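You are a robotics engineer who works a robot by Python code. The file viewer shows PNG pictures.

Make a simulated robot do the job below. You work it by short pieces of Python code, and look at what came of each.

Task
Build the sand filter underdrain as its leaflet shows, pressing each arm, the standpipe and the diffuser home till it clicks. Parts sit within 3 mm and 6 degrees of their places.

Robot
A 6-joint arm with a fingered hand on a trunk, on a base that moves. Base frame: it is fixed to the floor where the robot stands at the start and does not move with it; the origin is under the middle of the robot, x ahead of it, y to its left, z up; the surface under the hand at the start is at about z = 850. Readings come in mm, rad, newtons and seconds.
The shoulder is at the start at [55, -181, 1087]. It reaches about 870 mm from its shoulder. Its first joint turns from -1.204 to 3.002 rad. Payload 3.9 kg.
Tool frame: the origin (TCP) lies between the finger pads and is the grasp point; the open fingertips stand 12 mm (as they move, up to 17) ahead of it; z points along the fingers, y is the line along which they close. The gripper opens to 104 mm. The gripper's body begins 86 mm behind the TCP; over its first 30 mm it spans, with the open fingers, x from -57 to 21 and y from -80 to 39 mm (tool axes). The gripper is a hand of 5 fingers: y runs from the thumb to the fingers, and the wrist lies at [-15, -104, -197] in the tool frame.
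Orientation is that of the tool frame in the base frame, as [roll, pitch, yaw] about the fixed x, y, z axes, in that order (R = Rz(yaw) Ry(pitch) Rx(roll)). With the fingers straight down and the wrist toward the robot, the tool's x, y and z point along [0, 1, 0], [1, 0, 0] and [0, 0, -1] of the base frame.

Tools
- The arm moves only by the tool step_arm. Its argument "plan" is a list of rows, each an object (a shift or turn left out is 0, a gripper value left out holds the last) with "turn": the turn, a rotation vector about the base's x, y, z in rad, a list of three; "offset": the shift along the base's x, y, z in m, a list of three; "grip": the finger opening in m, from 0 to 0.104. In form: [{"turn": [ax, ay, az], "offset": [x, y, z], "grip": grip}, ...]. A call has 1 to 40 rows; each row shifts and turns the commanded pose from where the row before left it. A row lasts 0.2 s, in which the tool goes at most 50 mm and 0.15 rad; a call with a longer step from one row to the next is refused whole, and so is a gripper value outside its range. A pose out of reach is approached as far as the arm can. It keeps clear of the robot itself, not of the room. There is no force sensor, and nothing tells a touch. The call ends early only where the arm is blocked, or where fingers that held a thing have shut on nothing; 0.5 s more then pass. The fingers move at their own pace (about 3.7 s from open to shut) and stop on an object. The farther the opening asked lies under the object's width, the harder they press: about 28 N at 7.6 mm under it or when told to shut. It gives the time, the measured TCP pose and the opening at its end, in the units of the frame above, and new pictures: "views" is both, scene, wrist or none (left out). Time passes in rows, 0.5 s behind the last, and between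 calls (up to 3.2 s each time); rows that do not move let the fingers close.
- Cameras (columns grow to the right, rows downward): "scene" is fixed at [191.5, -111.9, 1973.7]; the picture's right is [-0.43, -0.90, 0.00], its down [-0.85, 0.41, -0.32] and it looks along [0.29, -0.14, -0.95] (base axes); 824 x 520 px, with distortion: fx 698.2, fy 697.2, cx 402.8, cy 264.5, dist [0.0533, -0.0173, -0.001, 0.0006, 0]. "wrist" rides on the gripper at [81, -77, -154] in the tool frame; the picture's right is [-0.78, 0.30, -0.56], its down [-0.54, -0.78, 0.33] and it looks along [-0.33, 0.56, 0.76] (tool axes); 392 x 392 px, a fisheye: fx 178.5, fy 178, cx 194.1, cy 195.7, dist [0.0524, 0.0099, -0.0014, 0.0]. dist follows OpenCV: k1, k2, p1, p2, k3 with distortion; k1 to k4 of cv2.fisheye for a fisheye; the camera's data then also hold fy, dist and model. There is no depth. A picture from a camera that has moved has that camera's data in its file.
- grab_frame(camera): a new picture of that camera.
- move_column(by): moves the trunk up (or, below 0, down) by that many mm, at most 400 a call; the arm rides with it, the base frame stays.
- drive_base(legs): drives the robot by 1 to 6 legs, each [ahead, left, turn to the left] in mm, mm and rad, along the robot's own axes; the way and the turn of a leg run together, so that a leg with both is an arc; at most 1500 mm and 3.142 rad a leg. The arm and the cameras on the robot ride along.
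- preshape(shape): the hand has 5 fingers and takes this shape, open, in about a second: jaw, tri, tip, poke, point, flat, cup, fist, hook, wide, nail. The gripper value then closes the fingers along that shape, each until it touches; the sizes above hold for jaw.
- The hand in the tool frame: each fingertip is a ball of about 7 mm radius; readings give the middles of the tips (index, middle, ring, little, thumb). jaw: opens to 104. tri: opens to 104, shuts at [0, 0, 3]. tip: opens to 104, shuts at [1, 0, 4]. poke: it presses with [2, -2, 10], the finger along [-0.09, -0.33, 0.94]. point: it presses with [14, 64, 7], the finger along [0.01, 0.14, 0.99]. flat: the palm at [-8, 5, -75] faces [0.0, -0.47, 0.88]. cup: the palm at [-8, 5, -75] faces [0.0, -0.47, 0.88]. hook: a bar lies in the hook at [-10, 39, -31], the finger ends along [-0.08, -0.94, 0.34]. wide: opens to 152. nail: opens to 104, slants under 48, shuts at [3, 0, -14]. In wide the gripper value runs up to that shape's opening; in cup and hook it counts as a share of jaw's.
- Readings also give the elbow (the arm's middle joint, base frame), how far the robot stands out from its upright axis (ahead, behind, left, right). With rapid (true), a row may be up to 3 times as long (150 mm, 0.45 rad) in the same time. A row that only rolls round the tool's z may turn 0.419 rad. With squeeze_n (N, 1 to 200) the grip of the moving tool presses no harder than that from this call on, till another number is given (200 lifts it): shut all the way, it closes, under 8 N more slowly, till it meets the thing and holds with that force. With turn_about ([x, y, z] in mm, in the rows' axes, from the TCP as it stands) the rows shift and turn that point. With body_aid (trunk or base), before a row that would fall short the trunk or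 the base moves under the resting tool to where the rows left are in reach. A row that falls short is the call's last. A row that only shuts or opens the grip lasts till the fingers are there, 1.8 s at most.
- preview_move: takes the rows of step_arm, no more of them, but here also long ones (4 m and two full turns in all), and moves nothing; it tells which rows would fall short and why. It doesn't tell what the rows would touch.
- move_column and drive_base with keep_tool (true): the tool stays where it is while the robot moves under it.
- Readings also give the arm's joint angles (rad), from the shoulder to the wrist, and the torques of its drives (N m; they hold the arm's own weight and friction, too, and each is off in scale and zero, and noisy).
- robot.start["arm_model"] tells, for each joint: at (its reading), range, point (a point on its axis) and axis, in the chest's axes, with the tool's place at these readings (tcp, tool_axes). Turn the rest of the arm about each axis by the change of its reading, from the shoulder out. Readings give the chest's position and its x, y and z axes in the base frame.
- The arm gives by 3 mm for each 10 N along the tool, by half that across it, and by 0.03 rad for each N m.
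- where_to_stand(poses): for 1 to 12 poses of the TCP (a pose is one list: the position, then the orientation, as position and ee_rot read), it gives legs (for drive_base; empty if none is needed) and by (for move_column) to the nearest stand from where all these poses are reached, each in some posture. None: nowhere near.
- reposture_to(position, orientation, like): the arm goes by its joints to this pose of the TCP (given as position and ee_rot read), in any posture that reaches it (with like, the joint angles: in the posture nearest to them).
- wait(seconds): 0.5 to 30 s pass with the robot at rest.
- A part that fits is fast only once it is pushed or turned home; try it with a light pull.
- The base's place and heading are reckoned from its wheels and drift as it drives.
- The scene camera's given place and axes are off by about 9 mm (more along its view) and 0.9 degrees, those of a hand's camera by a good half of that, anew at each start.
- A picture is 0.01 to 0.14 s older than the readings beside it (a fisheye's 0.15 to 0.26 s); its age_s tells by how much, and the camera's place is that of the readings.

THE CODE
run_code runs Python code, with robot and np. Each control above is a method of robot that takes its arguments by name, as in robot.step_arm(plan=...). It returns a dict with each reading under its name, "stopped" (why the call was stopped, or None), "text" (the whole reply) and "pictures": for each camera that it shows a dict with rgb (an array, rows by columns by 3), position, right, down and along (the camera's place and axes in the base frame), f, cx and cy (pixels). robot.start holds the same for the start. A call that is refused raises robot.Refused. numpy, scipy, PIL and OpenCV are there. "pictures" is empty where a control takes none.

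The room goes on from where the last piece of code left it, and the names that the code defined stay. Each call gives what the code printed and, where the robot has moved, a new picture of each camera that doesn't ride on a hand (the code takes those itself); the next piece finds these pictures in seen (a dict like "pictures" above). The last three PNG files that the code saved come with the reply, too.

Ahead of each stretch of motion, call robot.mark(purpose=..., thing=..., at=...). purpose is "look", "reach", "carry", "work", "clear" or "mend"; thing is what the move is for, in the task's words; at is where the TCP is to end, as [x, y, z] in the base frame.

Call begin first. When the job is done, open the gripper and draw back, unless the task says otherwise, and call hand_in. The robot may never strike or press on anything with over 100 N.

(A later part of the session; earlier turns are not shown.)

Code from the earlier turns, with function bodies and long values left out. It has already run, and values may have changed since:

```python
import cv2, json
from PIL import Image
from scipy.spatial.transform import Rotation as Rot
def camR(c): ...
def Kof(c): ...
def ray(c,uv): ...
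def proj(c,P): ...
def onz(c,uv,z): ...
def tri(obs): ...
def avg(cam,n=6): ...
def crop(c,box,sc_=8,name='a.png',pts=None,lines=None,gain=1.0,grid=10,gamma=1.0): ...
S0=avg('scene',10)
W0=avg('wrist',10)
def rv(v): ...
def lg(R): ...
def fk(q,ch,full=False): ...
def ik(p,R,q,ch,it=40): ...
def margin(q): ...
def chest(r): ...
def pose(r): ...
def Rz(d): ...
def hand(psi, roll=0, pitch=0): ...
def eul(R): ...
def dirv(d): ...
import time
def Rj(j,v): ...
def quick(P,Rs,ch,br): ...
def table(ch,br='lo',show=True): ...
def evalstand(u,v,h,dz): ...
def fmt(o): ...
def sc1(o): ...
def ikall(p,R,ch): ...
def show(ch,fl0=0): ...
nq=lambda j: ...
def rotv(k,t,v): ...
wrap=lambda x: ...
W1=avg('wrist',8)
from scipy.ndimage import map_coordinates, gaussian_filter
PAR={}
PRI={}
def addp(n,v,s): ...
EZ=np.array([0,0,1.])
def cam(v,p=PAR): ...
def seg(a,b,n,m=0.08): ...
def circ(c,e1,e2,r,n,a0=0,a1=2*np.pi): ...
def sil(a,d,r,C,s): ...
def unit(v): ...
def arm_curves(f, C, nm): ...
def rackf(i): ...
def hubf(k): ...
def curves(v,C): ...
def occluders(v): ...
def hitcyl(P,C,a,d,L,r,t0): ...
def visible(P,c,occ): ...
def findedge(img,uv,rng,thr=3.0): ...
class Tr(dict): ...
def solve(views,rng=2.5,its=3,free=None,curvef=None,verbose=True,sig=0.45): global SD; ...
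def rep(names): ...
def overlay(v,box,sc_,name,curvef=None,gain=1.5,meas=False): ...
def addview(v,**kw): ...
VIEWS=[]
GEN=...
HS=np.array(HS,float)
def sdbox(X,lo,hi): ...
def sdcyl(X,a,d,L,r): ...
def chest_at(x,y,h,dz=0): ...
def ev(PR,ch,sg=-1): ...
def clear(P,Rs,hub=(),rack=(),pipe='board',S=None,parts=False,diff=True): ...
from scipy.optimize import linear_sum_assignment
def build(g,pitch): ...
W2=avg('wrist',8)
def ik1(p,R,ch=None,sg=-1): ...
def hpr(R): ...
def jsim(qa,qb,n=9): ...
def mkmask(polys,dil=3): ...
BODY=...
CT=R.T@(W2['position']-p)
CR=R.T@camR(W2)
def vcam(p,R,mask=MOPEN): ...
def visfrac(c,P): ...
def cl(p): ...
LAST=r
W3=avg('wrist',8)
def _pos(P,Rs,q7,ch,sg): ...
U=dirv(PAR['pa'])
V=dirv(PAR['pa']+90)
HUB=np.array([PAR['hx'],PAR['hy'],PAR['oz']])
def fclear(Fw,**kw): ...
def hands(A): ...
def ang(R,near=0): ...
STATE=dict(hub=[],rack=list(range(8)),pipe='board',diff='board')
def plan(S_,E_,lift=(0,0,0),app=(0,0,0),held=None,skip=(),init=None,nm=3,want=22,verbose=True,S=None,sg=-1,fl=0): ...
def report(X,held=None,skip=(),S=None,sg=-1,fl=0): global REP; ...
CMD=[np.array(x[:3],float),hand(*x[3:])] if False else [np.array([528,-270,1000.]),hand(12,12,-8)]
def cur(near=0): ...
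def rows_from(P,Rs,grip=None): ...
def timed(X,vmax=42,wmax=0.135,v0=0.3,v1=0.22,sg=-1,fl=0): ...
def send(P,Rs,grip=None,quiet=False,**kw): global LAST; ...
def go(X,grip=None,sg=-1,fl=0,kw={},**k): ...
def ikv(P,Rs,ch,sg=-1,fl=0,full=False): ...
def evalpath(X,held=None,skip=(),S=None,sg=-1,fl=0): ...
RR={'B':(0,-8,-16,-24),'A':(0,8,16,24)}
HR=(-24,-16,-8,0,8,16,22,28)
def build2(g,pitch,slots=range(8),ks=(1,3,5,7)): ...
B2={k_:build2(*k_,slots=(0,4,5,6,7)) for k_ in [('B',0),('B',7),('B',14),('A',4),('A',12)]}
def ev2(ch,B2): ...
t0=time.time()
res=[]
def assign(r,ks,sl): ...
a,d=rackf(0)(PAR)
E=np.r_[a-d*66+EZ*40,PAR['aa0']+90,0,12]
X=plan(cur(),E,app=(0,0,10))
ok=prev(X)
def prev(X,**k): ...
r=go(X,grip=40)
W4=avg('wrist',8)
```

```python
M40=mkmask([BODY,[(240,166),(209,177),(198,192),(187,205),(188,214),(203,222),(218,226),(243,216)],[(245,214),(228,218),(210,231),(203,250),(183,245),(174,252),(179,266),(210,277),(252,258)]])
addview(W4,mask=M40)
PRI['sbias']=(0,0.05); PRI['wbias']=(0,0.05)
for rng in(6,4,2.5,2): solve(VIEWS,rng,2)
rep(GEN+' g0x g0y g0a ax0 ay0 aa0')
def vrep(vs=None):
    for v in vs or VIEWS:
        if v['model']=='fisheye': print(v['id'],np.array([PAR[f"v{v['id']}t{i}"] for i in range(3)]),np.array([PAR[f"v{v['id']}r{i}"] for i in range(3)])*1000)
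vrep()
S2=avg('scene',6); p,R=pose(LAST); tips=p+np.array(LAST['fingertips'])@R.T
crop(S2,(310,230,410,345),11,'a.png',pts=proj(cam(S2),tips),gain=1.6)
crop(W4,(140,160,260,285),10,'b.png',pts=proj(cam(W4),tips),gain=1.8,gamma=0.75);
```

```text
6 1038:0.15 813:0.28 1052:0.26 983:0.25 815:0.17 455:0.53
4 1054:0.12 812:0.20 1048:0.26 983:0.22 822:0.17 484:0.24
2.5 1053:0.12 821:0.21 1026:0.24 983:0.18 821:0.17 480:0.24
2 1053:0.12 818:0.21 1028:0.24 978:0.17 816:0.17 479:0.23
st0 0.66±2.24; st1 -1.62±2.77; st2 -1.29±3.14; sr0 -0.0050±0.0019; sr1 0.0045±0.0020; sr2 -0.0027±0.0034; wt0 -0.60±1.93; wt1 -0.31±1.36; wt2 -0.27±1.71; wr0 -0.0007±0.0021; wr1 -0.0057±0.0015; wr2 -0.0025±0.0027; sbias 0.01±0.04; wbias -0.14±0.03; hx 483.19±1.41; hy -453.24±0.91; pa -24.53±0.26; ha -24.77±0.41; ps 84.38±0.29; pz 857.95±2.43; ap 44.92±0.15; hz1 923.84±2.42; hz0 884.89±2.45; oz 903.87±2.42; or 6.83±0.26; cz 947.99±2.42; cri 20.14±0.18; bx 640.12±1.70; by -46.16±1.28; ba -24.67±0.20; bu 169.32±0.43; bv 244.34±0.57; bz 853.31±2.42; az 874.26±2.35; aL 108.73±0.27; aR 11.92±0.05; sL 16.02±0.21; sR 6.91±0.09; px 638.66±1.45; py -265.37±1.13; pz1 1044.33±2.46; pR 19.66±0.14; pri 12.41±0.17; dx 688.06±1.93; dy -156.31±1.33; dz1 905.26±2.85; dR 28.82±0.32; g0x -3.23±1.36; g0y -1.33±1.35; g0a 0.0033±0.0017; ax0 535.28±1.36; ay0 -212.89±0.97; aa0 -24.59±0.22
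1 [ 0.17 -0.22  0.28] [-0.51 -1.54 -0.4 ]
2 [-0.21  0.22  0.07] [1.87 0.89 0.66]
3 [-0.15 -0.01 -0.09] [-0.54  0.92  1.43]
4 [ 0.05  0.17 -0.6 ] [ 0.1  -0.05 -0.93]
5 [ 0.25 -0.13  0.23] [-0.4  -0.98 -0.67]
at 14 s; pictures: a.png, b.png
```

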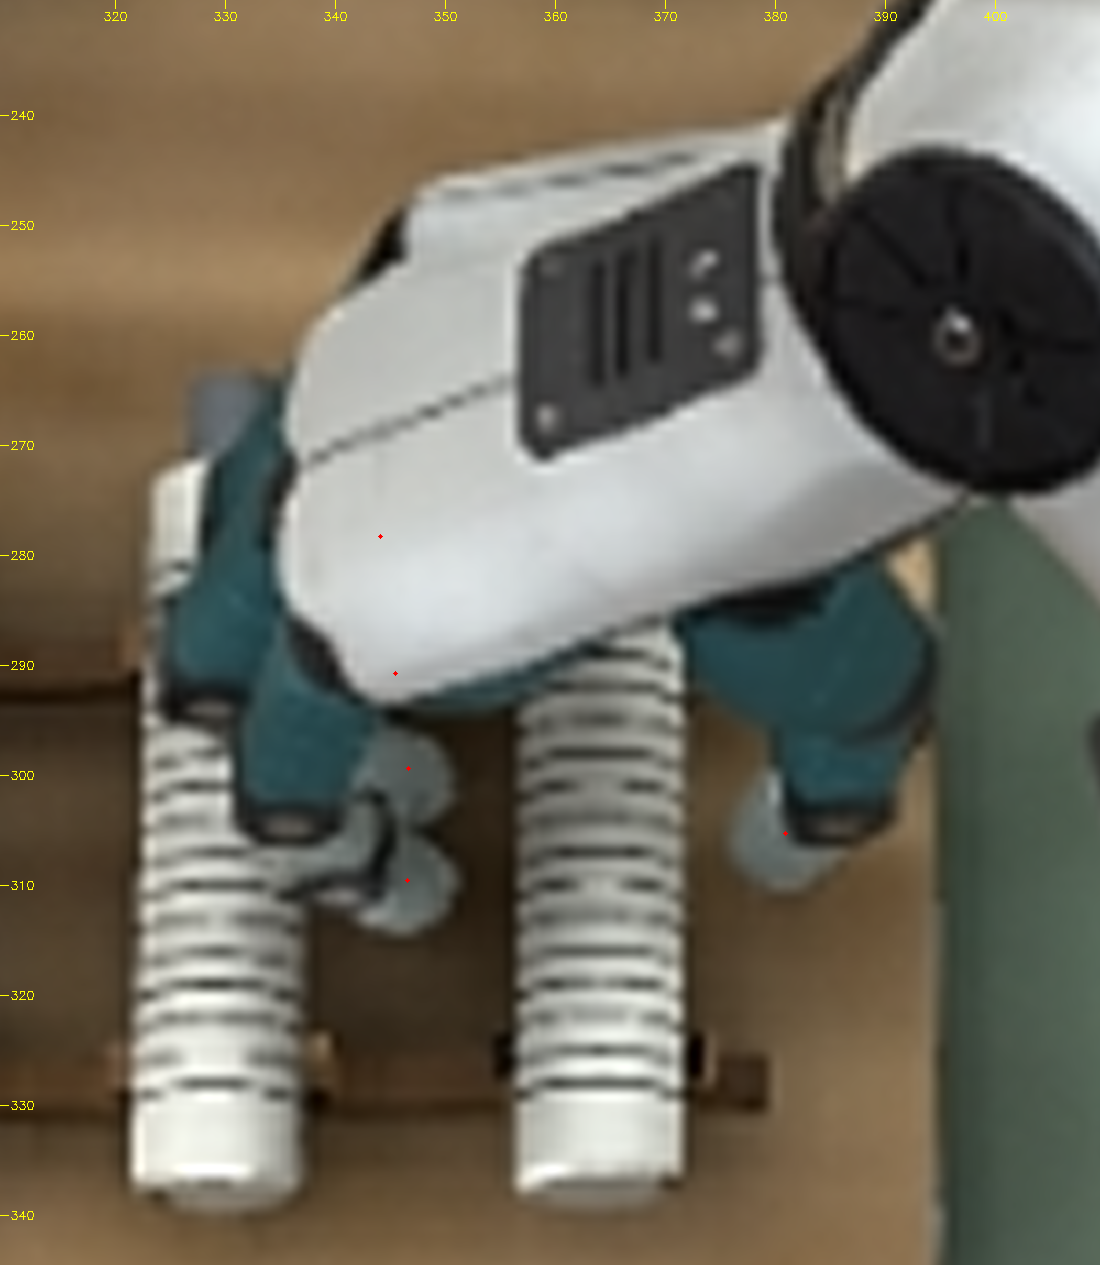

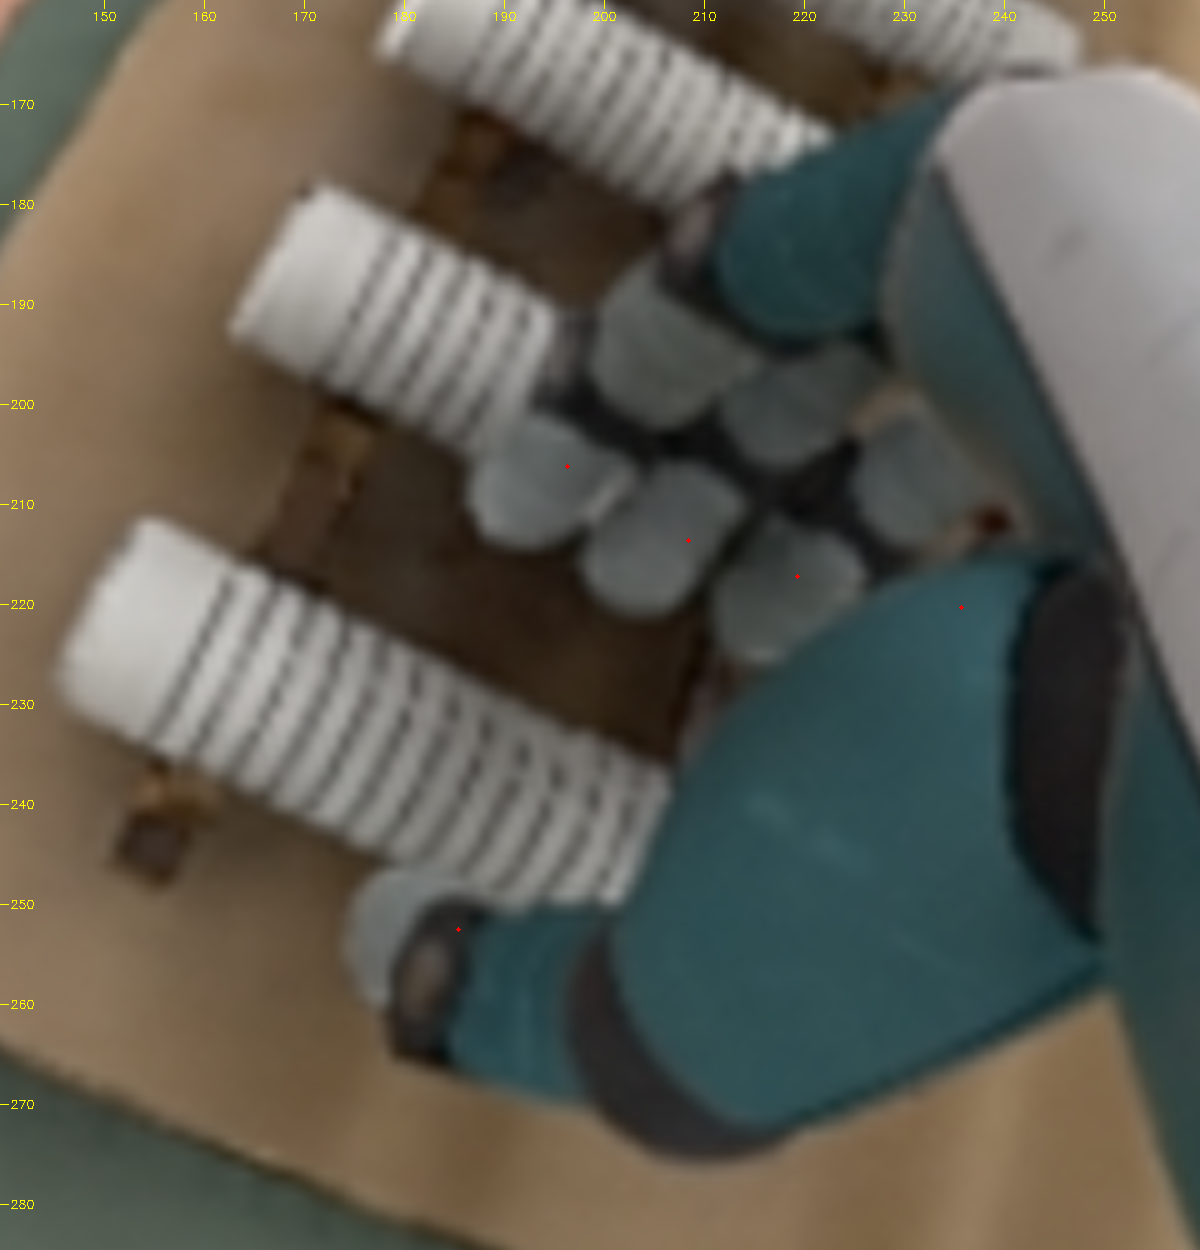

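```python
EXTRA=[]
def tipobs(v,r,k,uv,s):
    p,R=pose(r); t=np.array(r['fingertips'][k]); sl=np.array([0,0.5 if k==4 else -0.6,0.8])
    def f(P): return (proj(cam(v,P),p+R@(t+sl*P['ext']))[0]-uv)/s
    EXTRA.append(f)
addp('ext',0.5,1.2)
for k,uv in ((0,(192.6,208.3)),(1,(204,215.2)),(2,(217,219.8)),(4,(181,253.3))): tipobs(W4,W4['r'],k,uv,1.0)
for k,uv in ((0,(346.2,310)),(1,(346,300.4)),(4,(380.7,305.8))): tipobs(S2,W4['r'],k,uv,0.8)
def solve(views,rng=2.5,its=3,free=None,curvef=None,verbose=True,sig=0.45,extra=True):
    curvef=curvef or curves
    names=[n for n in PAR if free is None or free(n)]; ix={n:i for i,n in enumerate(names)}; N=len(names)
    for it in range(its):
        Hs=np.zeros((N,N)); gs=np.zeros(N); stats=[]
        for v in views:
            tp=Tr(PAR); c=cam(v,tp); cu=[n for n in tp.used if n in ix]; C=c['position']; Rc=camR(c); dc={}
            for n in cu:
                p2=dict(PAR); p2[n]+=1e-4; c2=cam(v,p2); dc[n]=((c2['position']-C)/1e-4,lg(camR(c2)@Rc.T)/1e-4)
            occ=occluders(v); bn='wbias' if v['model']=='fisheye' else 'sbias'; rs=[]; v['meas']=[]
            for nm,f,w in curvef(v,C):
                tp=Tr(PAR); P=f(tp); ok=visible(P,c,occ)
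                if not ok.any(): continue
                uv=proj(c,P); m,n_,ok2,ct=findedge(v['rgb'],uv,rng); ok&=ok2
                if not ok.any(): continue
                b_=bn+('A' if nm.endswith('side') else '')
                res=((uv-m)*n_).sum(1)-PAR[b_]*ct
                g=np.stack([((proj(c,P+e*0.05)-uv)*n_).sum(1)/0.05 for e in np.eye(3)],1); J={}
                for n in tp.used:
                    if n in ix: p2=dict(PAR); p2[n]+=1e-3; J[n]=((f(p2)-P)*g).sum(1)/1e-3
                for n in cu: J[n]=J.get(n,0)-(g*(dc[n][0]+np.cross(dc[n][1],P-C))).sum(1)
                if b_ in ix: J[b_]=-ct
                sp=np.linalg.norm(np.gradient(uv,axis=0),axis=1)
                ww=ok*w*w*np.minimum(sp/3,1)/sig**2/(1+(res/max(0.5,rng*0.25))**2)*v.get('w',1)
                rs.append(res[ok]); v['meas'].append((nm,m[ok],res[ok]))
                if not J: continue
                ii=[ix[n] for n in J]; Jm=np.array(list(J.values())).T
                Hs[np.ix_(ii,ii)]+=Jm.T@(Jm*ww[:,None]); gs[ii]+=Jm.T@(ww*res)
            rs=np.concatenate(rs) if rs else np.zeros(1); stats.append('%d:%.2f'%(len(rs),np.median(abs(rs))))
        for f in (EXTRA if extra else []):
            tp=Tr(PAR); res=f(tp); J={}
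            for n in tp.used:
                if n in ix: p2=dict(PAR); p2[n]+=1e-4; J[n]=(f(p2)-res)/1e-4
            if J: ii=[ix[n] for n in J]; Jm=np.array(list(J.values())).T; Hs[np.ix_(ii,ii)]+=Jm.T@Jm; gs[ii]+=Jm.T@res
        for n,i in ix.items(): Hs[i,i]+=1/PRI[n][1]**2; gs[i]+=(PAR[n]-PRI[n][0])/PRI[n][1]**2
        Cv=np.linalg.inv(Hs); dx=-Cv@gs
        for n,i in ix.items(): PAR[n]+=dx[i]
    SD.update({n:np.sqrt(Cv[i,i]) for n,i in ix.items()}); global COV; COV=(ix,Cv)
    if verbose: print(rng,' '.join(stats))
addp('wbiasA',0,0.4); addp('sbiasA',0,0.4); PRI['sbias']=(0,0.15); PRI['wbias']=(0,0.15)
for rng in(3,2,2): solve(VIEWS,rng,2)
rep(GEN+' wbiasA sbiasA ext g0x g0y g0a ax0 ay0 aa0'); vrep(); print([f(PAR) for f in EXTRA])
p,R=pose(LAST)
for nm,a,b in [('thumbIP',(385.3,304.7),(181.8,257)),('idxPIP',(335.7,304.6),(208.8,183)),('idxDIP',(340,310.7),(196,194.5)),('idxtip',(346.2,310),(192.6,208.3)),('post',(373,325.8),(157.5,238.5)),('rail',(376.5,327.5),(154.5,243.5))]:
    X,e=tri([(cam(S2),a),(cam(W4),b)]); print(nm,R.T@(X-p),X,np.ravel(e))
```

```text
3 1054:0.13 806:0.19 1036:0.22 983:0.18 821:0.16 460:0.22
2 1053:0.13 799:0.20 1027:0.20 977:0.17 815:0.16 456:0.21
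2 1053:0.13 799:0.20 1027:0.20 976:0.17 815:0.16 456:0.22
st0 1.43±2.02; st1 -3.42±2.18; st2 -6.03±1.90; sr0 -0.0050±0.0019; sr1 0.0041±0.0018; sr2 -0.0043±0.0025; wt0 2.72±0.82; wt1 -2.05±0.64; wt2 -3.06±1.11; wr0 0.0003±0.0018; wr1 -0.0059±0.0011; wr2 -0.0037±0.0020; sbias 0.13±0.09; wbias 0.06±0.07; hx 485.32±0.95; hy -453.09±0.60; pa -24.45±0.23; ha -24.72±0.38; ps 84.45±0.28; pz 862.47±1.41; ap 44.86±0.14; hz1 928.37±1.35; hz0 889.41±1.44; oz 908.24±1.38; or 7.20±0.28; cz 952.47±1.34; cri 20.38±0.20; bx 641.83±0.78; by -45.60±0.73; ba -24.59±0.15; bu 169.24±0.39; bv 244.30±0.50; bz 857.77±1.35; az 878.72±1.21; aL 108.28±0.28; aR 12.27±0.09; sL 16.39±0.23; sR 6.94±0.09; px 640.70±0.77; py -264.96±0.66; pz1 1048.81±1.27; pR 19.75±0.14; pri 12.68±0.20; dx 689.98±1.32; dy -155.79±0.84; dz1 909.67±2.02; dR 28.75±0.32; wbiasA -0.37±0.05; sbiasA -0.23±0.07; ext 0.47±0.71; g0x -1.30±0.84; g0y -0.40±1.04; g0a 0.0030±0.0016; ax0 536.82±0.64; ay0 -212.45±0.53; aa0 -24.54±0.18
1 [ 0.01 -0.33  0.22] [-0.66 -1.11 -0.28]
2 [-0.29  0.19  0.04] [1.71 1.36 0.77]
3 [ 0.06  0.2  -0.18] [-0.   -0.01  1.35]
4 [ 0.07  0.13 -0.42] [-0.09 -0.15 -1.11]
5 [ 0.3  -0.07  0.29] [-0.46 -0.94 -0.5 ]
[array([ 0.42, -0.29]), array([1.11, 0.06]), array([-1.12, -0.97]), array([ 1.03, -0.12]), array([0.57, 0.51]), array([ 0.94, -0.12]), array([-0.23,  0.55])]
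thumbIP [  5.68 -35.43 -11.86] [ 462.37 -217.94  923.11] [0.02 0.32 0.53 0.16]
idxPIP [ 14.29  40.46 -30.56] [ 489.65 -147.03  943.39] [0.01 0.5  0.7  0.23]
idxDIP [13.35 35.47 -8.21] [ 484.15 -149.95  921.33] [0.04 0.41 0.56 0.15]
idxtip [ 4.74 26.95  6.29] [ 485.51 -159.88  905.32] [0.04 0.35 0.46 0.12]
post [ 18.64 -15.08  37.21] [ 449.85 -189.78  877.93] [ 0.31  0.53  0.83 -0.1 ]
rail [ 17.54 -20.31  45.05] [ 447.17 -194.28  870.02] [ 0.18  0.27  0.43 -0.07]
at 14 s; pictures: none, as the robot has not moved
```

```python
U=dirv(PAR['ba']); V=dirv(PAR['ba']+90); HUB=np.array([PAR['hx'],PAR['hy'],PAR['oz']])
HS=np.vstack([HS[:12],[(7,38,-31,10),(-11,46,-31,10),(-27,44,-33,10),(-44,38,-42,9),(6,30,-10,8),(-11,32,-10,8),(-26,32,-14,8),(-43,32,-24,8)],HS[16:21],[(0,-29,-13,9),(0,-36,-42,13),(0,-30,-70,20)]])
GD=67; Z0=2.5; PITCH=12
def grasp_pose(i,roll=-5,pitch=None,gd=None,g='B'):
    a,d=rackf(i)(PAR); pitch=PITCH if pitch is None else pitch; psi=PAR['ba']+(90 if g=='B' else -90); R=hand(psi,roll,pitch)
    return np.r_[a-d*(gd or GD)-R@np.array([0,0,Z0]),psi,roll,pitch]
def bez(*C,n=120):
    C=np.array(C,float); from scipy.special import comb
    t=np.linspace(0,1,n)[:,None]; m=len(C)-1
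    return sum(comb(m,i)*t**i*(1-t)**(m-i)*C[i] for i in range(m+1))
up=lambda z:np.array([0,0,z,0,0,0.])
Gp=grasp_pose(0); Gp[:3]+=[0.6,0.3,-0.2]; print(Gp)
X=bez(cur(),Gp+up(20),Gp+up(15),Gp); report(X,skip=('r0',))
r=go(X,grip=33,vmax=12)
W5=avg('wrist',6); W5['r']=r
r=send([CMD[0]],[CMD[1]],grip=0); print(r['fingertips'],r['joint torques'])
W6=avg('wrist',6); W6['r']=r
Image.fromarray(np.hstack([crop(w,(130,165,250,285),8,None,gain=1.6,gamma=0.8) for w in (W5,W6)])).save('a.png')
```

```text
[ 476.86 -184.73  880.96   65.41   -5.     12.  ]
path: qual 0.42 (at 0.42) jump 0.00 len 30 zmax 910 {'table': 10, 'r1': 7}
t 14.8 5 rows; pos [ 476.2 -185.3  881.9] err [-0.66 -0.57  0.94] mrad [ 1.2   4.24 -3.87] grip 34.3  ["joints allow a turn about the tool's z of: [1.745, -0.873]"]
t 16.4 1 rows; pos [ 476.6 -186.5  881.4] err [-0.26 -1.77  0.44] mrad [0.49 0.19 2.92] grip 16.1  ["joints allow a turn about the tool's z of: [1.745, -0.873]"]
[[7.0, 15.6, 4.2], [-11.7, 14.0, 2.7], [-27.6, 14.0, -0.2], [-42.3, 18.6, -12.0], [1.6, -14.9, 2.9]] [5.67, 7.58, -0.31, 5.64, -0.13, 0.33, 0.2]
at 16 s; pictures: scene, a.png
```

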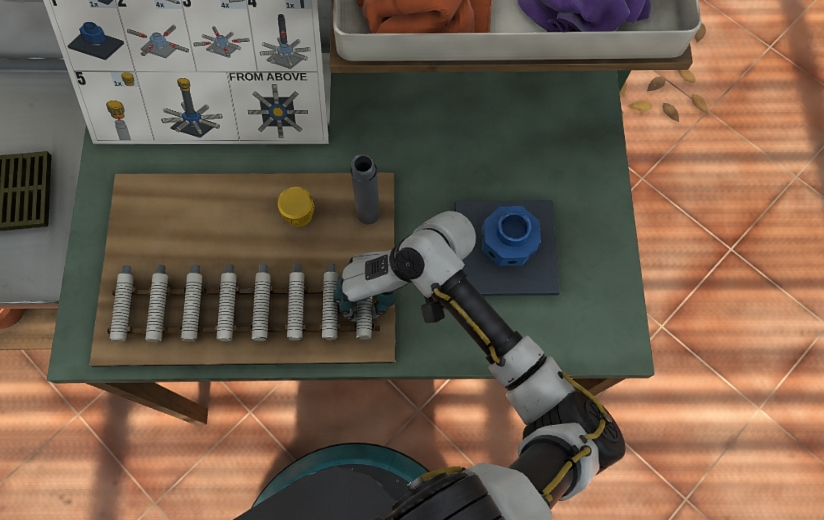

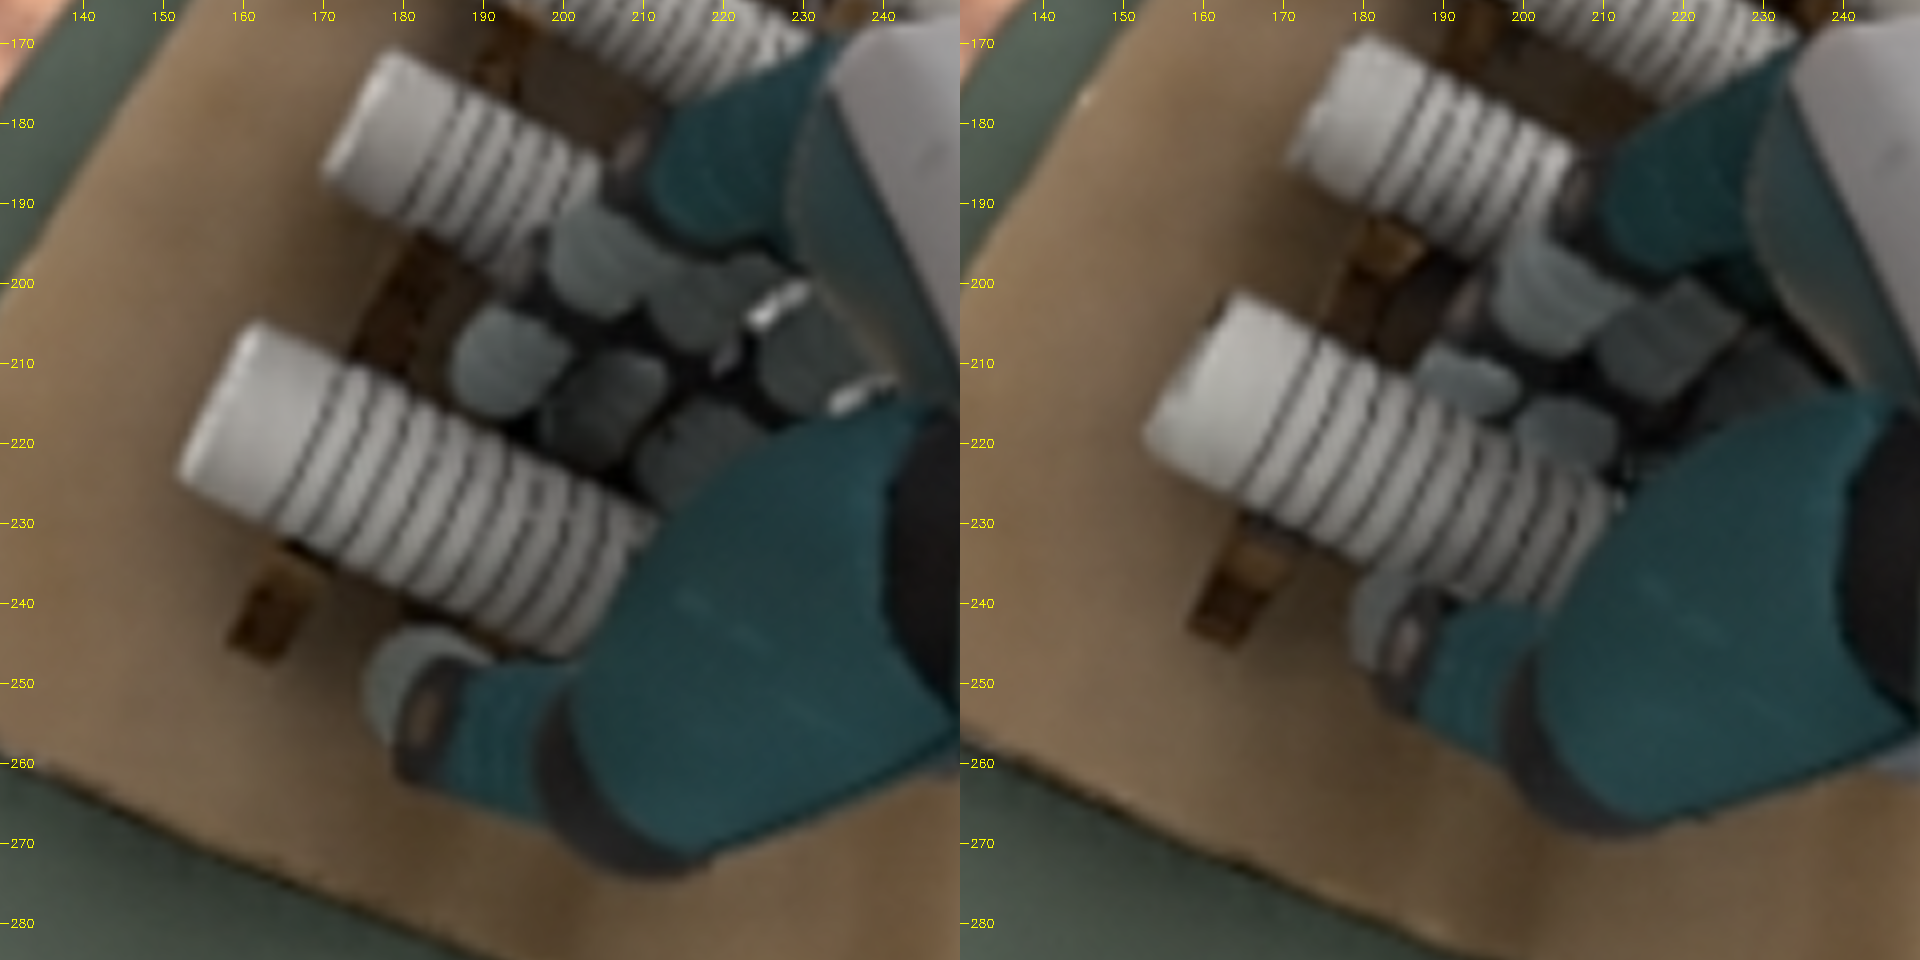

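```python
from scipy.ndimage import gaussian_filter1d
_fe=findedge
def findvalley(img,uv,rng):
    rng=min(rng,2.0); t=np.gradient(uv,axis=0); t/=np.linalg.norm(t,axis=1)[:,None]+1e-9; n=np.c_[-t[:,1],t[:,0]]; s=np.arange(-rng-2,rng+2.01,0.2); prof=0; g=img[...,1]
    for o in(-0.7,0,0.7):
        Q=uv[:,None]+n[:,None]*s[None,:,None]+t[:,None]*o; prof=prof+map_coordinates(g,[Q[...,1],Q[...,0]],order=1,mode='nearest')/3
    mag=gaussian_filter1d(gaussian_filter1d(np.log(prof+3),2.8,axis=1,order=1),2.8,axis=1,order=1)*25
    pk=np.zeros_like(mag,bool); pk[:,1:-1]=(mag[:,1:-1]>=mag[:,:-2])&(mag[:,1:-1]>mag[:,2:])
    sc_=mag*pk*np.exp(-0.5*(s/1.2)**2)*(abs(s)<=rng); i=np.clip(sc_.argmax(1),1,len(s)-2); I=np.arange(len(uv))
    a,b,c_=mag[I,i-1],mag[I,i],mag[I,i+1]; off=s[i]+0.2*np.clip(0.5*(a-c_)/np.minimum(a-2*b+c_,-1e-9),-1,1)
    return uv+n*off[:,None],n,(sc_.max(1)>0)&(b>0.02),np.zeros(len(uv))
CURNM=['']
class CL(list):
    def __iter__(s):
        for o in list.__iter__(s): CURNM[0]=o[0]; yield o
def findedge(img,uv,rng,thr=3.0): return findvalley(img,uv,rng) if CURNM[0].endswith('ring') else _fe(img,uv,rng,thr)
addp('rg0',14.5,2); addp('rgp',4.97,0.1); addp('rgR',12,0.3)
RINGS=[True]
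def ring_curves(f,C,nm):
    out=[]
    if RINGS[0] and np.linalg.norm(C-f(PAR)[0]+f(PAR)[1]*70)<245:
        for j in range(17):
            def g(p,j=j):
                a,d=f(p); c=a-d*(p['rg0']+j*p['rgp']); w=unit((C-c)-d*((C-c)@d)); return circ(c,w,np.cross(d,w),p['rgR'],9,-0.95,0.95)
            out.append((nm+'ring',g,1.5))
    return out
_curves0=curves
def heldf(v):
    p_,R_=pose(v['r']); h=v['hid']; n=v.get('pid',v.get('id'))
    def f(p):
        pp,RR=p_,R_
        if f'v{n}t0' in PAR:
            Rn=rv([p[f'v{n}r{i}'] for i in range(3)]); Cw=p_+R_@CT; pp=Cw+np.array([p[f'v{n}t{i}'] for i in range(3)])+Rn@(p_-Cw); RR=Rn@R_
        if v.get('hgrp'):
            g=v['hgrp']; Rg=rv([0,0,p[g+'a']]); pp=Rg@pp+np.array([p[g+'x'],p[g+'y'],0]); RR=Rg@RR
        a,d=inhand(h,p); return pp+RR@a,RR@d
    return f
HSG={}
def inhand(h,p=PAR):
    d=HSG[h]*unit(np.array([1,p[h+'ty'],p[h+'tz']])); return np.array([0,p[h+'y'],p[h+'z']])+d*p[h+'s'],d
def newheld(h,y=0,z=-5,s=GD,ty=0,tz=np.tan(np.radians(12)),sg=-1,sd=(3,5,3,0.1,0.15)):
    HSG[h]=sg
    for n,v_,s_ in zip(('y','z','s','ty','tz'),(y,z,s,ty,tz),sd): addp(h+n,v_,s_)
def curves(v,C):
    out=_curves0(v,C) if v.get('static',True) else []
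    if v.get('static',True):
        for i in v.get('rack',range(8)): out+=ring_curves(rackf(i),C,'arm')
        for k in v.get('hubfit',[]): out+=[o for o in arm_curves(hubf(k),C,'harm') if o[0] in('harmside','harmbk')]
    if v.get('hid'):
        f=heldf(v); out+=arm_curves(f,C,'held')+ring_curves(f,C,'held')
    return CL(out)
_occ0=occluders
def occluders(v):
    o=_occ0(v)
    if v.get('hid'): a,d=heldf(v)(PAR); o.append((a,-d,PAR['aL'],PAR['aR']-0.4))
    return o
def robot_spheres(p,R,q,ch):
    _,_,ax,pt=fk(q,ch,True); X=[p+HS[:,:3]@R.T]; rad=[HS[:,3]]
    Fw=pt[3]+ax[3]*((pt[4]-pt[3])@ax[3])
    X+=[np.linspace(Fw,pt[3]-ax[3]*40,9),np.linspace(pt[2],pt[1],9)]; rad+=[[40]*9,[55]*9]
    return np.vstack(X),np.concatenate(rad)
def scenemask(r):
    c=cam(S0); X,rad=robot_spheres(*pose(r),np.array(r['joint angles']),chest(r)); m=np.zeros((520,824),np.uint8)
    for x,r_ in zip(X,rad):
        uv=proj(c,x)[0]; cv2.circle(m,(int(uv[0]*8),int(uv[1]*8)),int(8*(c['f']*r_/((x-c['position'])@c['along'])+2)),1,-1,8,3)
    return m>0
MG=mkmask([BODY,[(240,166),(206,180),(192,198),(184,210),(195,218),(212,224),(243,216)],[(245,213),(226,217),(210,231),(203,239),(191,239),(184,235),(177,243),(182,254),(210,270),(252,258)]],1)
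MG[200:228,186:212]&=mkmask([[(186,200),(186,208),(212,221),(212,200)]],0)[200:228,186:212]
M34=mkmask([BODY,[(240,166),(206,179),(194,194),(185,209),(189,217),(203,223),(214,229),(243,216)],[(245,214),(228,218),(210,231),(203,246),(183,242),(174,250),(179,263),(210,275),(252,258)]],2)
addview(W5,mask=M34)
RINGS[0]=False; solve(VIEWS,3,2); RINGS[0]=True; solve(VIEWS,2,3)
rep('wt0 wt1 wt2 hx hy oz az aL aR rg0 rgp rgR wbiasA'); vrep(VIEWS[-3:])
S3=avg('scene',6)
def hrep(h):
    ix,Cv=COV; ns=[h+n for n in('y','z','s','ty','tz')]; tip=lambda p:inhand(h,p)[0]+inhand(h,p)[1]*16; J=[]
    for n in ns: p2=dict(PAR); p2[n]+=1e-4; J.append((tip(p2)-tip(PAR))/1e-4)
    J=np.array(J).T; ii=[ix[n] for n in ns]
    print(h,' '.join('%s %.3f±%.3f'%(n[len(h):],PAR[n],SD[n]) for n in ns),'tip',tip(PAR),'±',np.sqrt(np.diag(J@Cv[np.ix_(ii,ii)]@J.T)))
newheld('H0')
addview(W6,mask=MG,rack=list(range(1,8)),hid='H0'); addview(S3,r=W6['r'],pid=W6['id'],mask=scenemask(W6['r']),rack=list(range(1,8)),hid='H0',static=False,grp='g0')
fr=lambda n:n.startswith('H0') or n.startswith('v%d'%W6['id'])
RINGS[0]=False; solve([W6,S3],4,3,fr); solve([W6,S3],2,2,fr); hrep('H0'); RINGS[0]=True; solve([W6,S3],2,3,fr); hrep('H0')
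a,d=heldf(W6)(PAR); print(a-rackf(0)(PAR)[0],d,rackf(0)(PAR)[1])
Image.fromarray(np.hstack([overlay(W6,(140,185,230,265),10,None),overlay(S3,(325,270,405,350),10,None)])).save('a.png')
```

```text
3 1054:0.13 808:0.20 1036:0.21 982:0.18 820:0.17 468:0.22 393:0.78
2 1053:0.12 801:0.20 1028:0.21 978:0.18 817:0.18 565:0.19 494:0.17
wt0 3.20±0.76; wt1 -2.57±0.61; wt2 -2.99±0.96; hx 486.23±0.86; hy -453.37±0.57; oz 907.60±1.29; az 877.64±1.11; aL 108.62±0.27; aR 12.12±0.08; rg0 15.52±0.34; rgp 4.97±0.02; rgR 11.96±0.28; wbiasA -0.30±0.05
4 [-0.13  0.24 -1.01] [-0.03  0.18 -1.26]
5 [ 0.18 -0.41 -0.52] [-1.86 -0.12 -0.64]
6 [0.34 0.32 1.4 ] [ 1.91 -1.43  0.26]
4 413:0.25 23:0.23
2 408:0.23 23:0.21
H0 y 2.219±0.333 z 1.637±0.820 s 65.571±0.437 ty 0.020±0.010 tz 0.199±0.025 tip [-79.99   0.63 -14.27] ± [0.4  0.97 2.53]
2 518:0.16 23:0.28
H0 y 1.917±0.221 z 0.541±0.441 s 64.633±0.262 ty 0.024±0.007 tz 0.221±0.014 tip [-78.7    0.01 -16.89] ± [0.19 0.59 1.14]
[-0.63 -1.95  2.55] [ 0.9  -0.44  0.01] [ 0.91 -0.41  0.  ]
at 16 s; pictures: a.png
```

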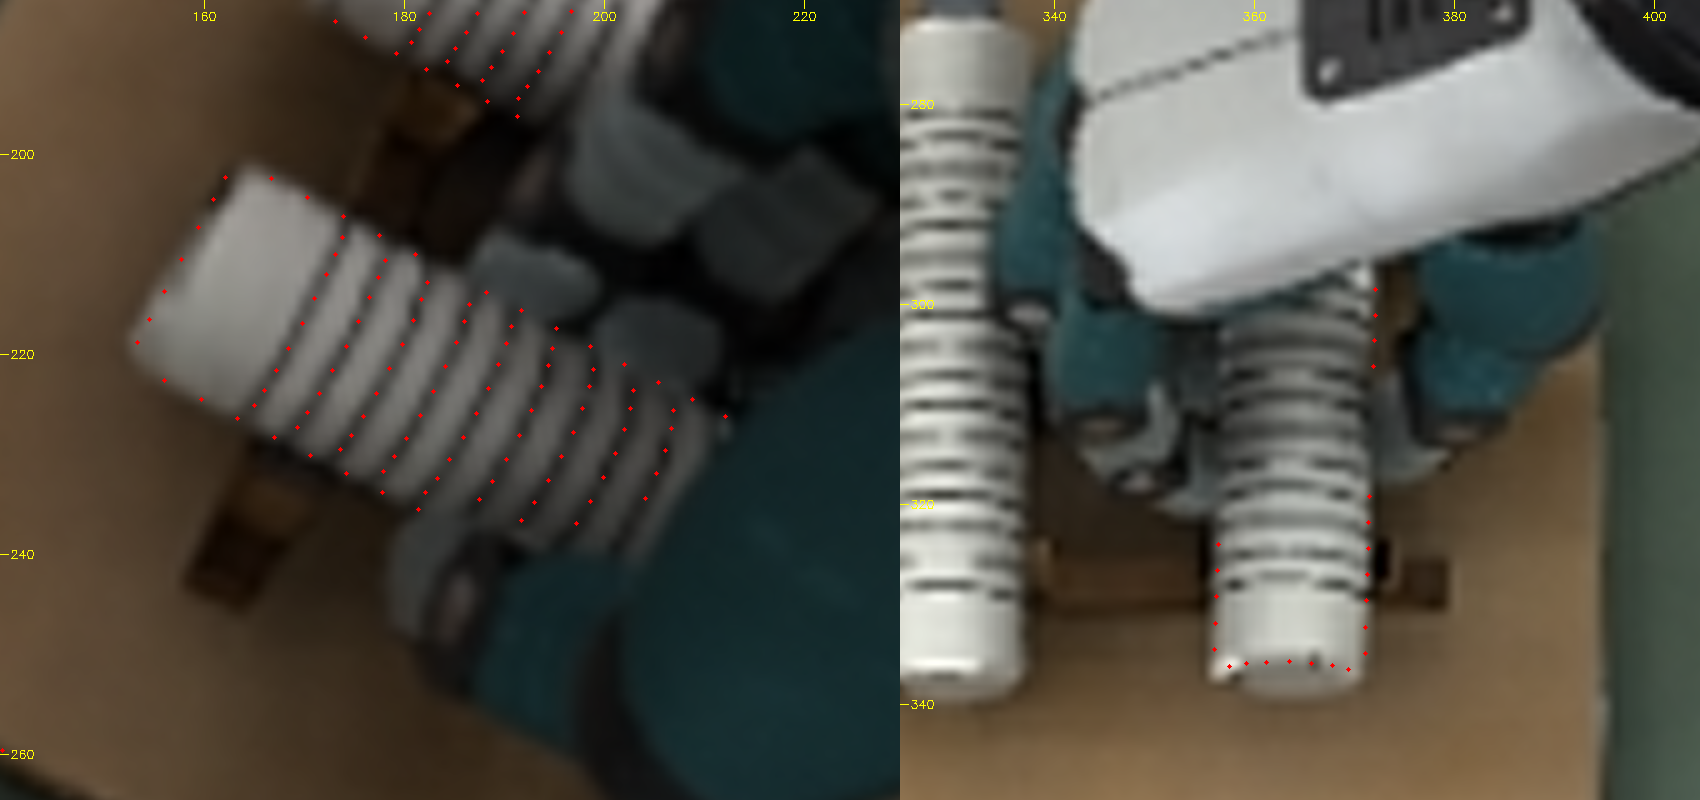

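```python
def pose_from_cam(w):
    R=Rot.from_matrix(camR(w)).as_matrix()@Rot.from_matrix(CR).as_matrix().T; return w['position']-R@CT,R
for w in (W0,W1,W2,W3,W4,W5,W6):
    p,R=pose(w['r']); p2,R2=pose_from_cam(w); print(p2-p,lg(R2@R.T)*1000,round(w['sd'],2))
g=robot.grab_frame(camera='wrist'); print({k:v for k,v in g.items() if k!='pictures'})
W7=avg('wrist',8); p2,R2=pose_from_cam(W7); print(p2-p,lg(R2@R.T)*1000,W7['sd'])
for box in ((60,160,170,290),(195,240,150,210)):
    print(cv2.phaseCorrelate(W6['rgb'][box[0]:box[1],box[2]:box[3],1],W7['rgb'][box[0]:box[1],box[2]:box[3],1]))
for v in (W3,W4,W5):
    d_={}
    for nm,m,rs_ in v['meas']: d_.setdefault(nm,[]).extend(rs_)
    print({k:(len(x),round(float(np.mean(x)),2),round(float(np.std(x)),2)) for k,x in d_.items()})
overlay(W5,(90,60,320,392),4,'a.png');
```

```text
[-2.01  2.15  0.36] [-1.17 -0.45  0.  ] 3.25
[ 0.66 -1.18  0.75] [-0.39 -0.6  -0.68] 2.39
[0. 0. 0.] [-0. -0. -0.] 3.76
[0.18 0.61 1.16] [ 1.65  2.21 -0.34] 2.18
[0.36 0.71 0.29] [-1.1   0.44  0.37] 1.94
[-0.33 -0.25 -0.8 ] [ 1.99  1.37 -0.71] 3.46
[-1.92  0.77  1.42] [-1.33 -1.77  0.77] 1.65
{'stopped': None, 'text': 'taken', 'taken': ''}
[-1.92  0.77  1.42] [-1.33 -1.77  0.77] 2.2468025452927116
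((0.012758666981099509, 0.009930717046813697), 0.9942594263607595)
((-0.012743193094422622, 0.4920083361480927), 1.009147768502325)
{'plate': (40, 0.1, 0.29), 'board': (62, -0.05, 0.17), 'hubtop': (42, 0.05, 0.31), 'hole': (44, -0.13, 0.64), 'hubbot': (17, -0.02, 0.16), 'hubv': (6, -0.32, 0.19), 'colin': (30, 0.0, 0.32), 'armside': (296, -0.01, 0.32), 'armsp': (65, 0.02, 0.5), 'armsh': (50, -0.06, 0.34), 'armbk': (35, 0.37, 0.36), 'armtip': (53, -0.03, 0.15), 'pipe': (27, 0.03, 0.33), 'pipein': (20, 0.07, 0.12), 'diff': (30, 0.05, 0.52)}
{'board': (68, -0.12, 0.25), 'plate': (30, 0.03, 0.37), 'armside': (244, -0.18, 0.52), 'armbk': (53, 0.2, 0.58), 'armsp': (33, -0.44, 0.64), 'armsh': (24, -0.12, 0.15), 'armtip': (27, -0.2, 0.14), 'armring': (86, -0.01, 0.11)}
{'board': (63, -0.06, 0.34), 'plate': (2, -1.8, 0.15), 'armside': (187, 0.0, 0.51), 'armbk': (50, 0.33, 0.7), 'armsh': (23, -0.15, 0.27), 'armsp': (23, -0.06, 1.05), 'armtip': (23, -0.21, 0.26), 'pipe': (2, 0.14, 0.56), 'diff': (15, -0.11, 0.5), 'armring': (106, -0.0, 0.1)}
at 16 s; pictures: a.png
```

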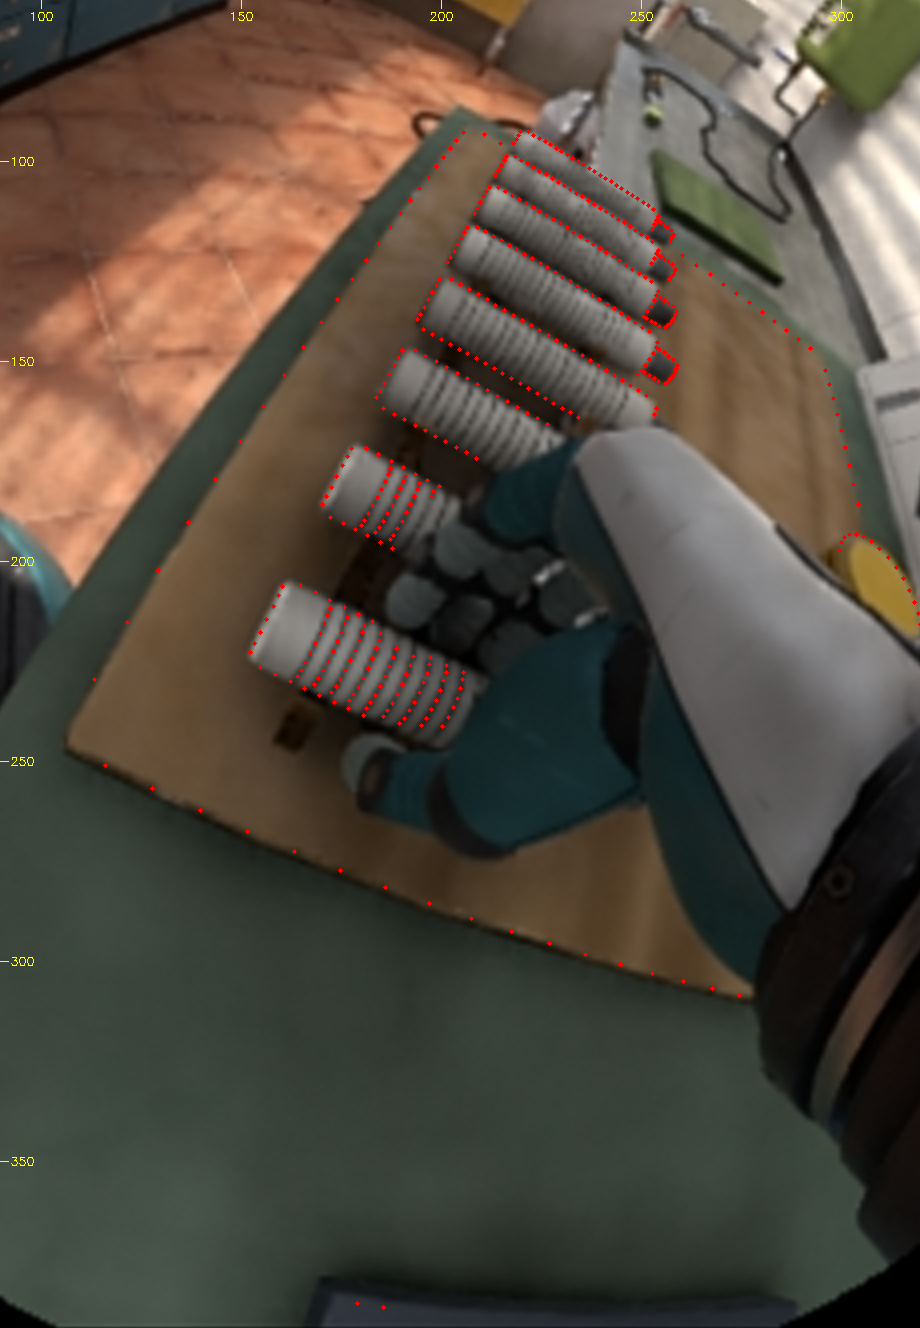

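```python
WS=[W0,W1,W2,W3,W4,W5,W6]
CR=Rot.from_matrix([pose(w['r'])[1].T@camR(w) for w in WS]).mean().as_matrix(); print(np.mean([pose(w['r'])[1].T@(w['position']-pose(w['r'])[0]) for w in WS],0)); CT=np.array([81,-77,-154.])
def fuse(w,usecmd=True):
    r=dict(w['r']); p,R=pose(r); p2,R2=pose_from_cam(w); Rm=Rot.from_matrix([R,R2]).mean().as_matrix(); p2=w['position']-Rm@CT; w['raw']=(p,p2)
    pm=(p*1.2+p2*0.8+r['cmd'][0]*0.8)/2.8 if usecmd and 'cmd' in r else (p*1.2+p2*0.8)/2
    r['position']=pm; r['ee_rot']=eul(Rm); w['r']=r; w['position']=pm+Rm@CT; w['right'],w['down'],w['along']=(Rm@CR).T
    return w
W3['r']['cmd']=(np.array([528,-270,1000.]),hand(12,12,-8))
for w in WS: fuse(w,w is not W6)
S3['r']=W6['r']
solve(VIEWS,2.5,2); solve(VIEWS,2,2); rep('wt0 wt1 wt2 hx hy oz hz0 hz1 az aL aR rg0 rgp rgR wbiasA'); vrep(VIEWS[-5:]); hrep('H0')
def heldS(h):
    a,d=inhand(h); return np.array([(*(a+d*s),r_) for s,r_ in((10,8),(-8,14),(-30,12),(-55,12),(-80,12),(-101,14))])
def sock_pose(k,h,gap,roll,psi0=None,dl=0,dz=0):
    # hand pose that puts the held arm on socket k's axis, its shoulder 'gap' mm off the face
    a,d=inhand(h); A,D=hubf(k)(PAR); psi=PAR['ha']+45*k-90*HSG[h]
    psi=(psi+180)%360-180 if psi0 is None else psi0+(psi-psi0+180)%360-180
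    R=hand(psi,roll,np.degrees(np.arctan(PAR[h+'tz']))); dw=R@d; ax=np.cross(dw,D); R=rv(ax/max(np.linalg.norm(ax),1e-12)*np.arccos(np.clip(dw@D,-1,1)))@R
    return np.r_[A-D*gap+np.cross(EZ,D)*dl+EZ*dz-R@a,ang(R,psi)]
def scenevis(x,h):
    R=hand(*x[3:]); q=ik1(x[:3],R)[0]; Xs,rad=robot_spheres(x[:3],R,q,chest(LAST)); C=cam(S0)['position']; a,d=inhand(h); a=x[:3]+R@a; d=R@d; s_=''
    for s in (14,6,-5,-15,-25,-35,-45,-55,-65,-75,-85,-95,-105):
        P=a+d*s; D=unit(C-P); t=(Xs-P)@D; s_+='#' if ((np.linalg.norm(Xs-P-np.outer(t,D),axis=1)<rad+4)&(t>0)).any() else 'o'
    pr=lambda w:unit(w-d*(w@d))
    return s_,int(np.degrees(np.arccos(pr(C-a)@pr(x[:3]+R@CT-a))))
STATE['rack']=list(range(1,8))
E=sock_pose(6,'H0',16+7,0); D=hubf(6)(PAR)[1]
X=plan(cur(),E,lift=(0,0,30),app=tuple(-D*8+EZ*6),held=heldS('H0'),skip=('Hhub',))
for x_ in timed(X): print(x_,scenevis(x_,'H0'))
for r_ in (-30,-20,-10,10,20,30): print(r_,scenevis(sock_pose(6,'H0',23,r_),'H0'))
```

```text
[  80.84  -77.73 -153.11]
2.5 1053:0.12 807:0.21 1030:0.20 983:0.17 820:0.18 567:0.18 497:0.17 518:0.16 24:0.28
2 1053:0.12 803:0.20 1028:0.22 978:0.17 815:0.17 564:0.18 493:0.15 518:0.15 24:0.26
wt0 3.16±0.72; wt1 -1.50±0.59; wt2 -3.39±0.89; hx 486.05±0.82; hy -453.65±0.56; oz 908.44±1.24; hz0 889.64±1.31; hz1 928.60±1.21; az 878.88±1.05; aL 108.53±0.25; aR 12.02±0.07; rg0 15.55±0.32; rgp 4.96±0.02; rgR 11.96±0.28; wbiasA -0.25±0.05
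4 [-0.2   0.19 -0.53] [ 0.41  0.37 -1.01]
5 [ 0.1   0.   -0.36] [-1.91 -0.03 -0.01]
6 [-0.08  0.21  1.29] [ 2.1  -1.29  0.43]
7 [ 0.46 -0.1  -0.49] [-0.37  0.58 -1.24]
H0 y 1.283±0.587 z 0.047±1.157 s 66.189±0.608 ty 0.021±0.007 tz 0.211±0.014 tip [-80.41  -0.43 -16.89] ± [0.57 0.86 1.6 ]
path: qual 0.27 (at 0.47) jump 0.02 len 188 zmax 916 {'hub': 36, 'table': 10, 'r1': 7, 'Htable': 8, 'Hr1': 27}
[ 477.06 -185.14  898.43   65.15   -4.99   12.  ] ('#######oooooo', 26)
[ 480.67 -192.48  910.28   60.42   -4.72   11.99] ('#######oooooo', 25)
[ 485.96 -203.22  913.15   53.49   -4.33   11.99] ('#######oooooo', 23)
[ 491.75 -215.01  914.44   45.9    -3.9    11.98] ('######ooooooo', 21)
[ 497.54 -226.81  915.14   38.3    -3.47   11.97] ('######ooooooo', 19)
[ 503.33 -238.62  915.54   30.7    -3.05   11.96] ('######ooooooo', 17)
[ 509.11 -250.45  915.74   23.11   -2.62   11.95] ('#######oooooo', 14)
[ 514.87 -262.3   915.82   15.51   -2.19   11.94] ('#######oooooo', 12)
[ 520.62 -274.18  915.78    7.91   -1.76   11.93] ('########ooooo', 10)
[ 526.35 -286.12  915.63    0.32   -1.33   11.92] ('########ooooo', 8)
[ 531.9  -297.86  915.37   -7.09   -0.92   11.92] ('########ooooo', 7)
[ 536.51 -307.9   915.    -13.34   -0.57   11.91] ('#########oo##', 6)
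[ 540.02 -316.14  914.46  -18.28   -0.29   11.9 ] ('#########oo##', 5)
[ 542.26 -322.93  913.45  -21.92   -0.08   11.9 ] ('#########oo##', 4)
[ 540.64 -331.19  908.48  -23.38    0.     11.9 ] ('#########oo##', 4)
-30 ('#########oooo', 34)
-20 ('#########oooo', 24)
-10 ('#########oooo', 14)
10 ('##########o##', 5)
20 ('############o', 15)
30 ('#########oooo', 25)
at 16 s; pictures: none, as the robot has not moved
```

```python
for i in range(3): PRI[f"v{W5['id']}t{i}"]=(0,2.); PRI[f"v{W5['id']}r{i}"]=(0,0.004)
def avg(cam_,n=6,skip=0):
    ims=[]
    for i in range(n+skip):
        p=robot.grab_frame(camera=cam_)['pictures'][cam_]
        if i>=skip: ims.append(p['rgb'].astype(float))
    p=dict(p); p['rgb']=np.mean(ims,0); p['sd']=np.std(ims,0).mean()
    return p
def snap(hid=None,mask=None,scene=True,usecmd=True,**kw):
    w=avg('wrist',6,3); w['r']=LAST; fuse(w,usecmd); st=dict(rack=list(STATE['rack']),hub=list(STATE['hub']),pipe=STATE['pipe'],diff=STATE['diff'],hid=hid); st.update(kw)
    addview(w,mask=MG if mask is None else mask,**st)
    for i in range(3): PRI[f"v{w['id']}t{i}"]=(0,0.42); PRI[f"v{w['id']}r{i}"]=(0,0.001)
    if not scene: return w,None
    s=avg('scene',4); addview(s,r=w['r'],pid=w['id'],mask=scenemask(w['r']),static=False,grp='g0',**st)
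    return w,s
Y=timed(X); assert prev(X)
robot.mark(purpose='carry',thing='arm',at=cl(E[:3]))
r=send(Y[:4,:3],hands(Y[:4,3:])); print(r['fingertips'])
w,s=snap('H1'); newheld('H1',z=0,y=1)
fr=lambda n:n.startswith('H1') or n.startswith('v%d'%w['id'])
RINGS[0]=False; solve([w,s],4,3,fr); solve([w,s],2,2,fr); hrep('H1'); RINGS[0]=True; solve([w,s],2,3,fr); hrep('H1'); vrep([w])
Image.fromarray(np.hstack([overlay(w,(140,185,230,265),10,None),overlay(s,(335,255,415,335),10,None)])).save('a.png')
```

```text
t 17.7 4 rows; pos [ 491.1 -215.5  914.8] err [-0.65 -0.49  0.36] mrad [3.07 1.85 2.54] grip 16.1  ["joints allow a turn about the tool's z of: [2.269, -1.222]"]
[[7.6, 16.4, 4.0], [-11.7, 14.0, 2.7], [-27.6, 14.0, -0.2], [-41.9, 14.4, -13.1], [2.3, -15.3, 2.0]]
4 628:0.22 22:0.17
2 622:0.22 22:0.17
H1 y 1.876±0.413 z 0.120±0.893 s 65.629±0.354 ty 0.079±0.015 tz 0.218±0.034 tip [-79.52  -4.38 -17.24] ± [0.56 1.49 3.29]
2 699:0.20 22:0.21
H1 y 1.743±0.204 z -0.224±0.399 s 65.447±0.229 ty 0.080±0.007 tz 0.228±0.015 tip [-79.17  -4.59 -18.25] ± [0.21 0.62 1.23]
9 [-0.32  0.49 -0.43] [-1.86  0.49  6.71]
at 18 s; pictures: scene, a.png
```

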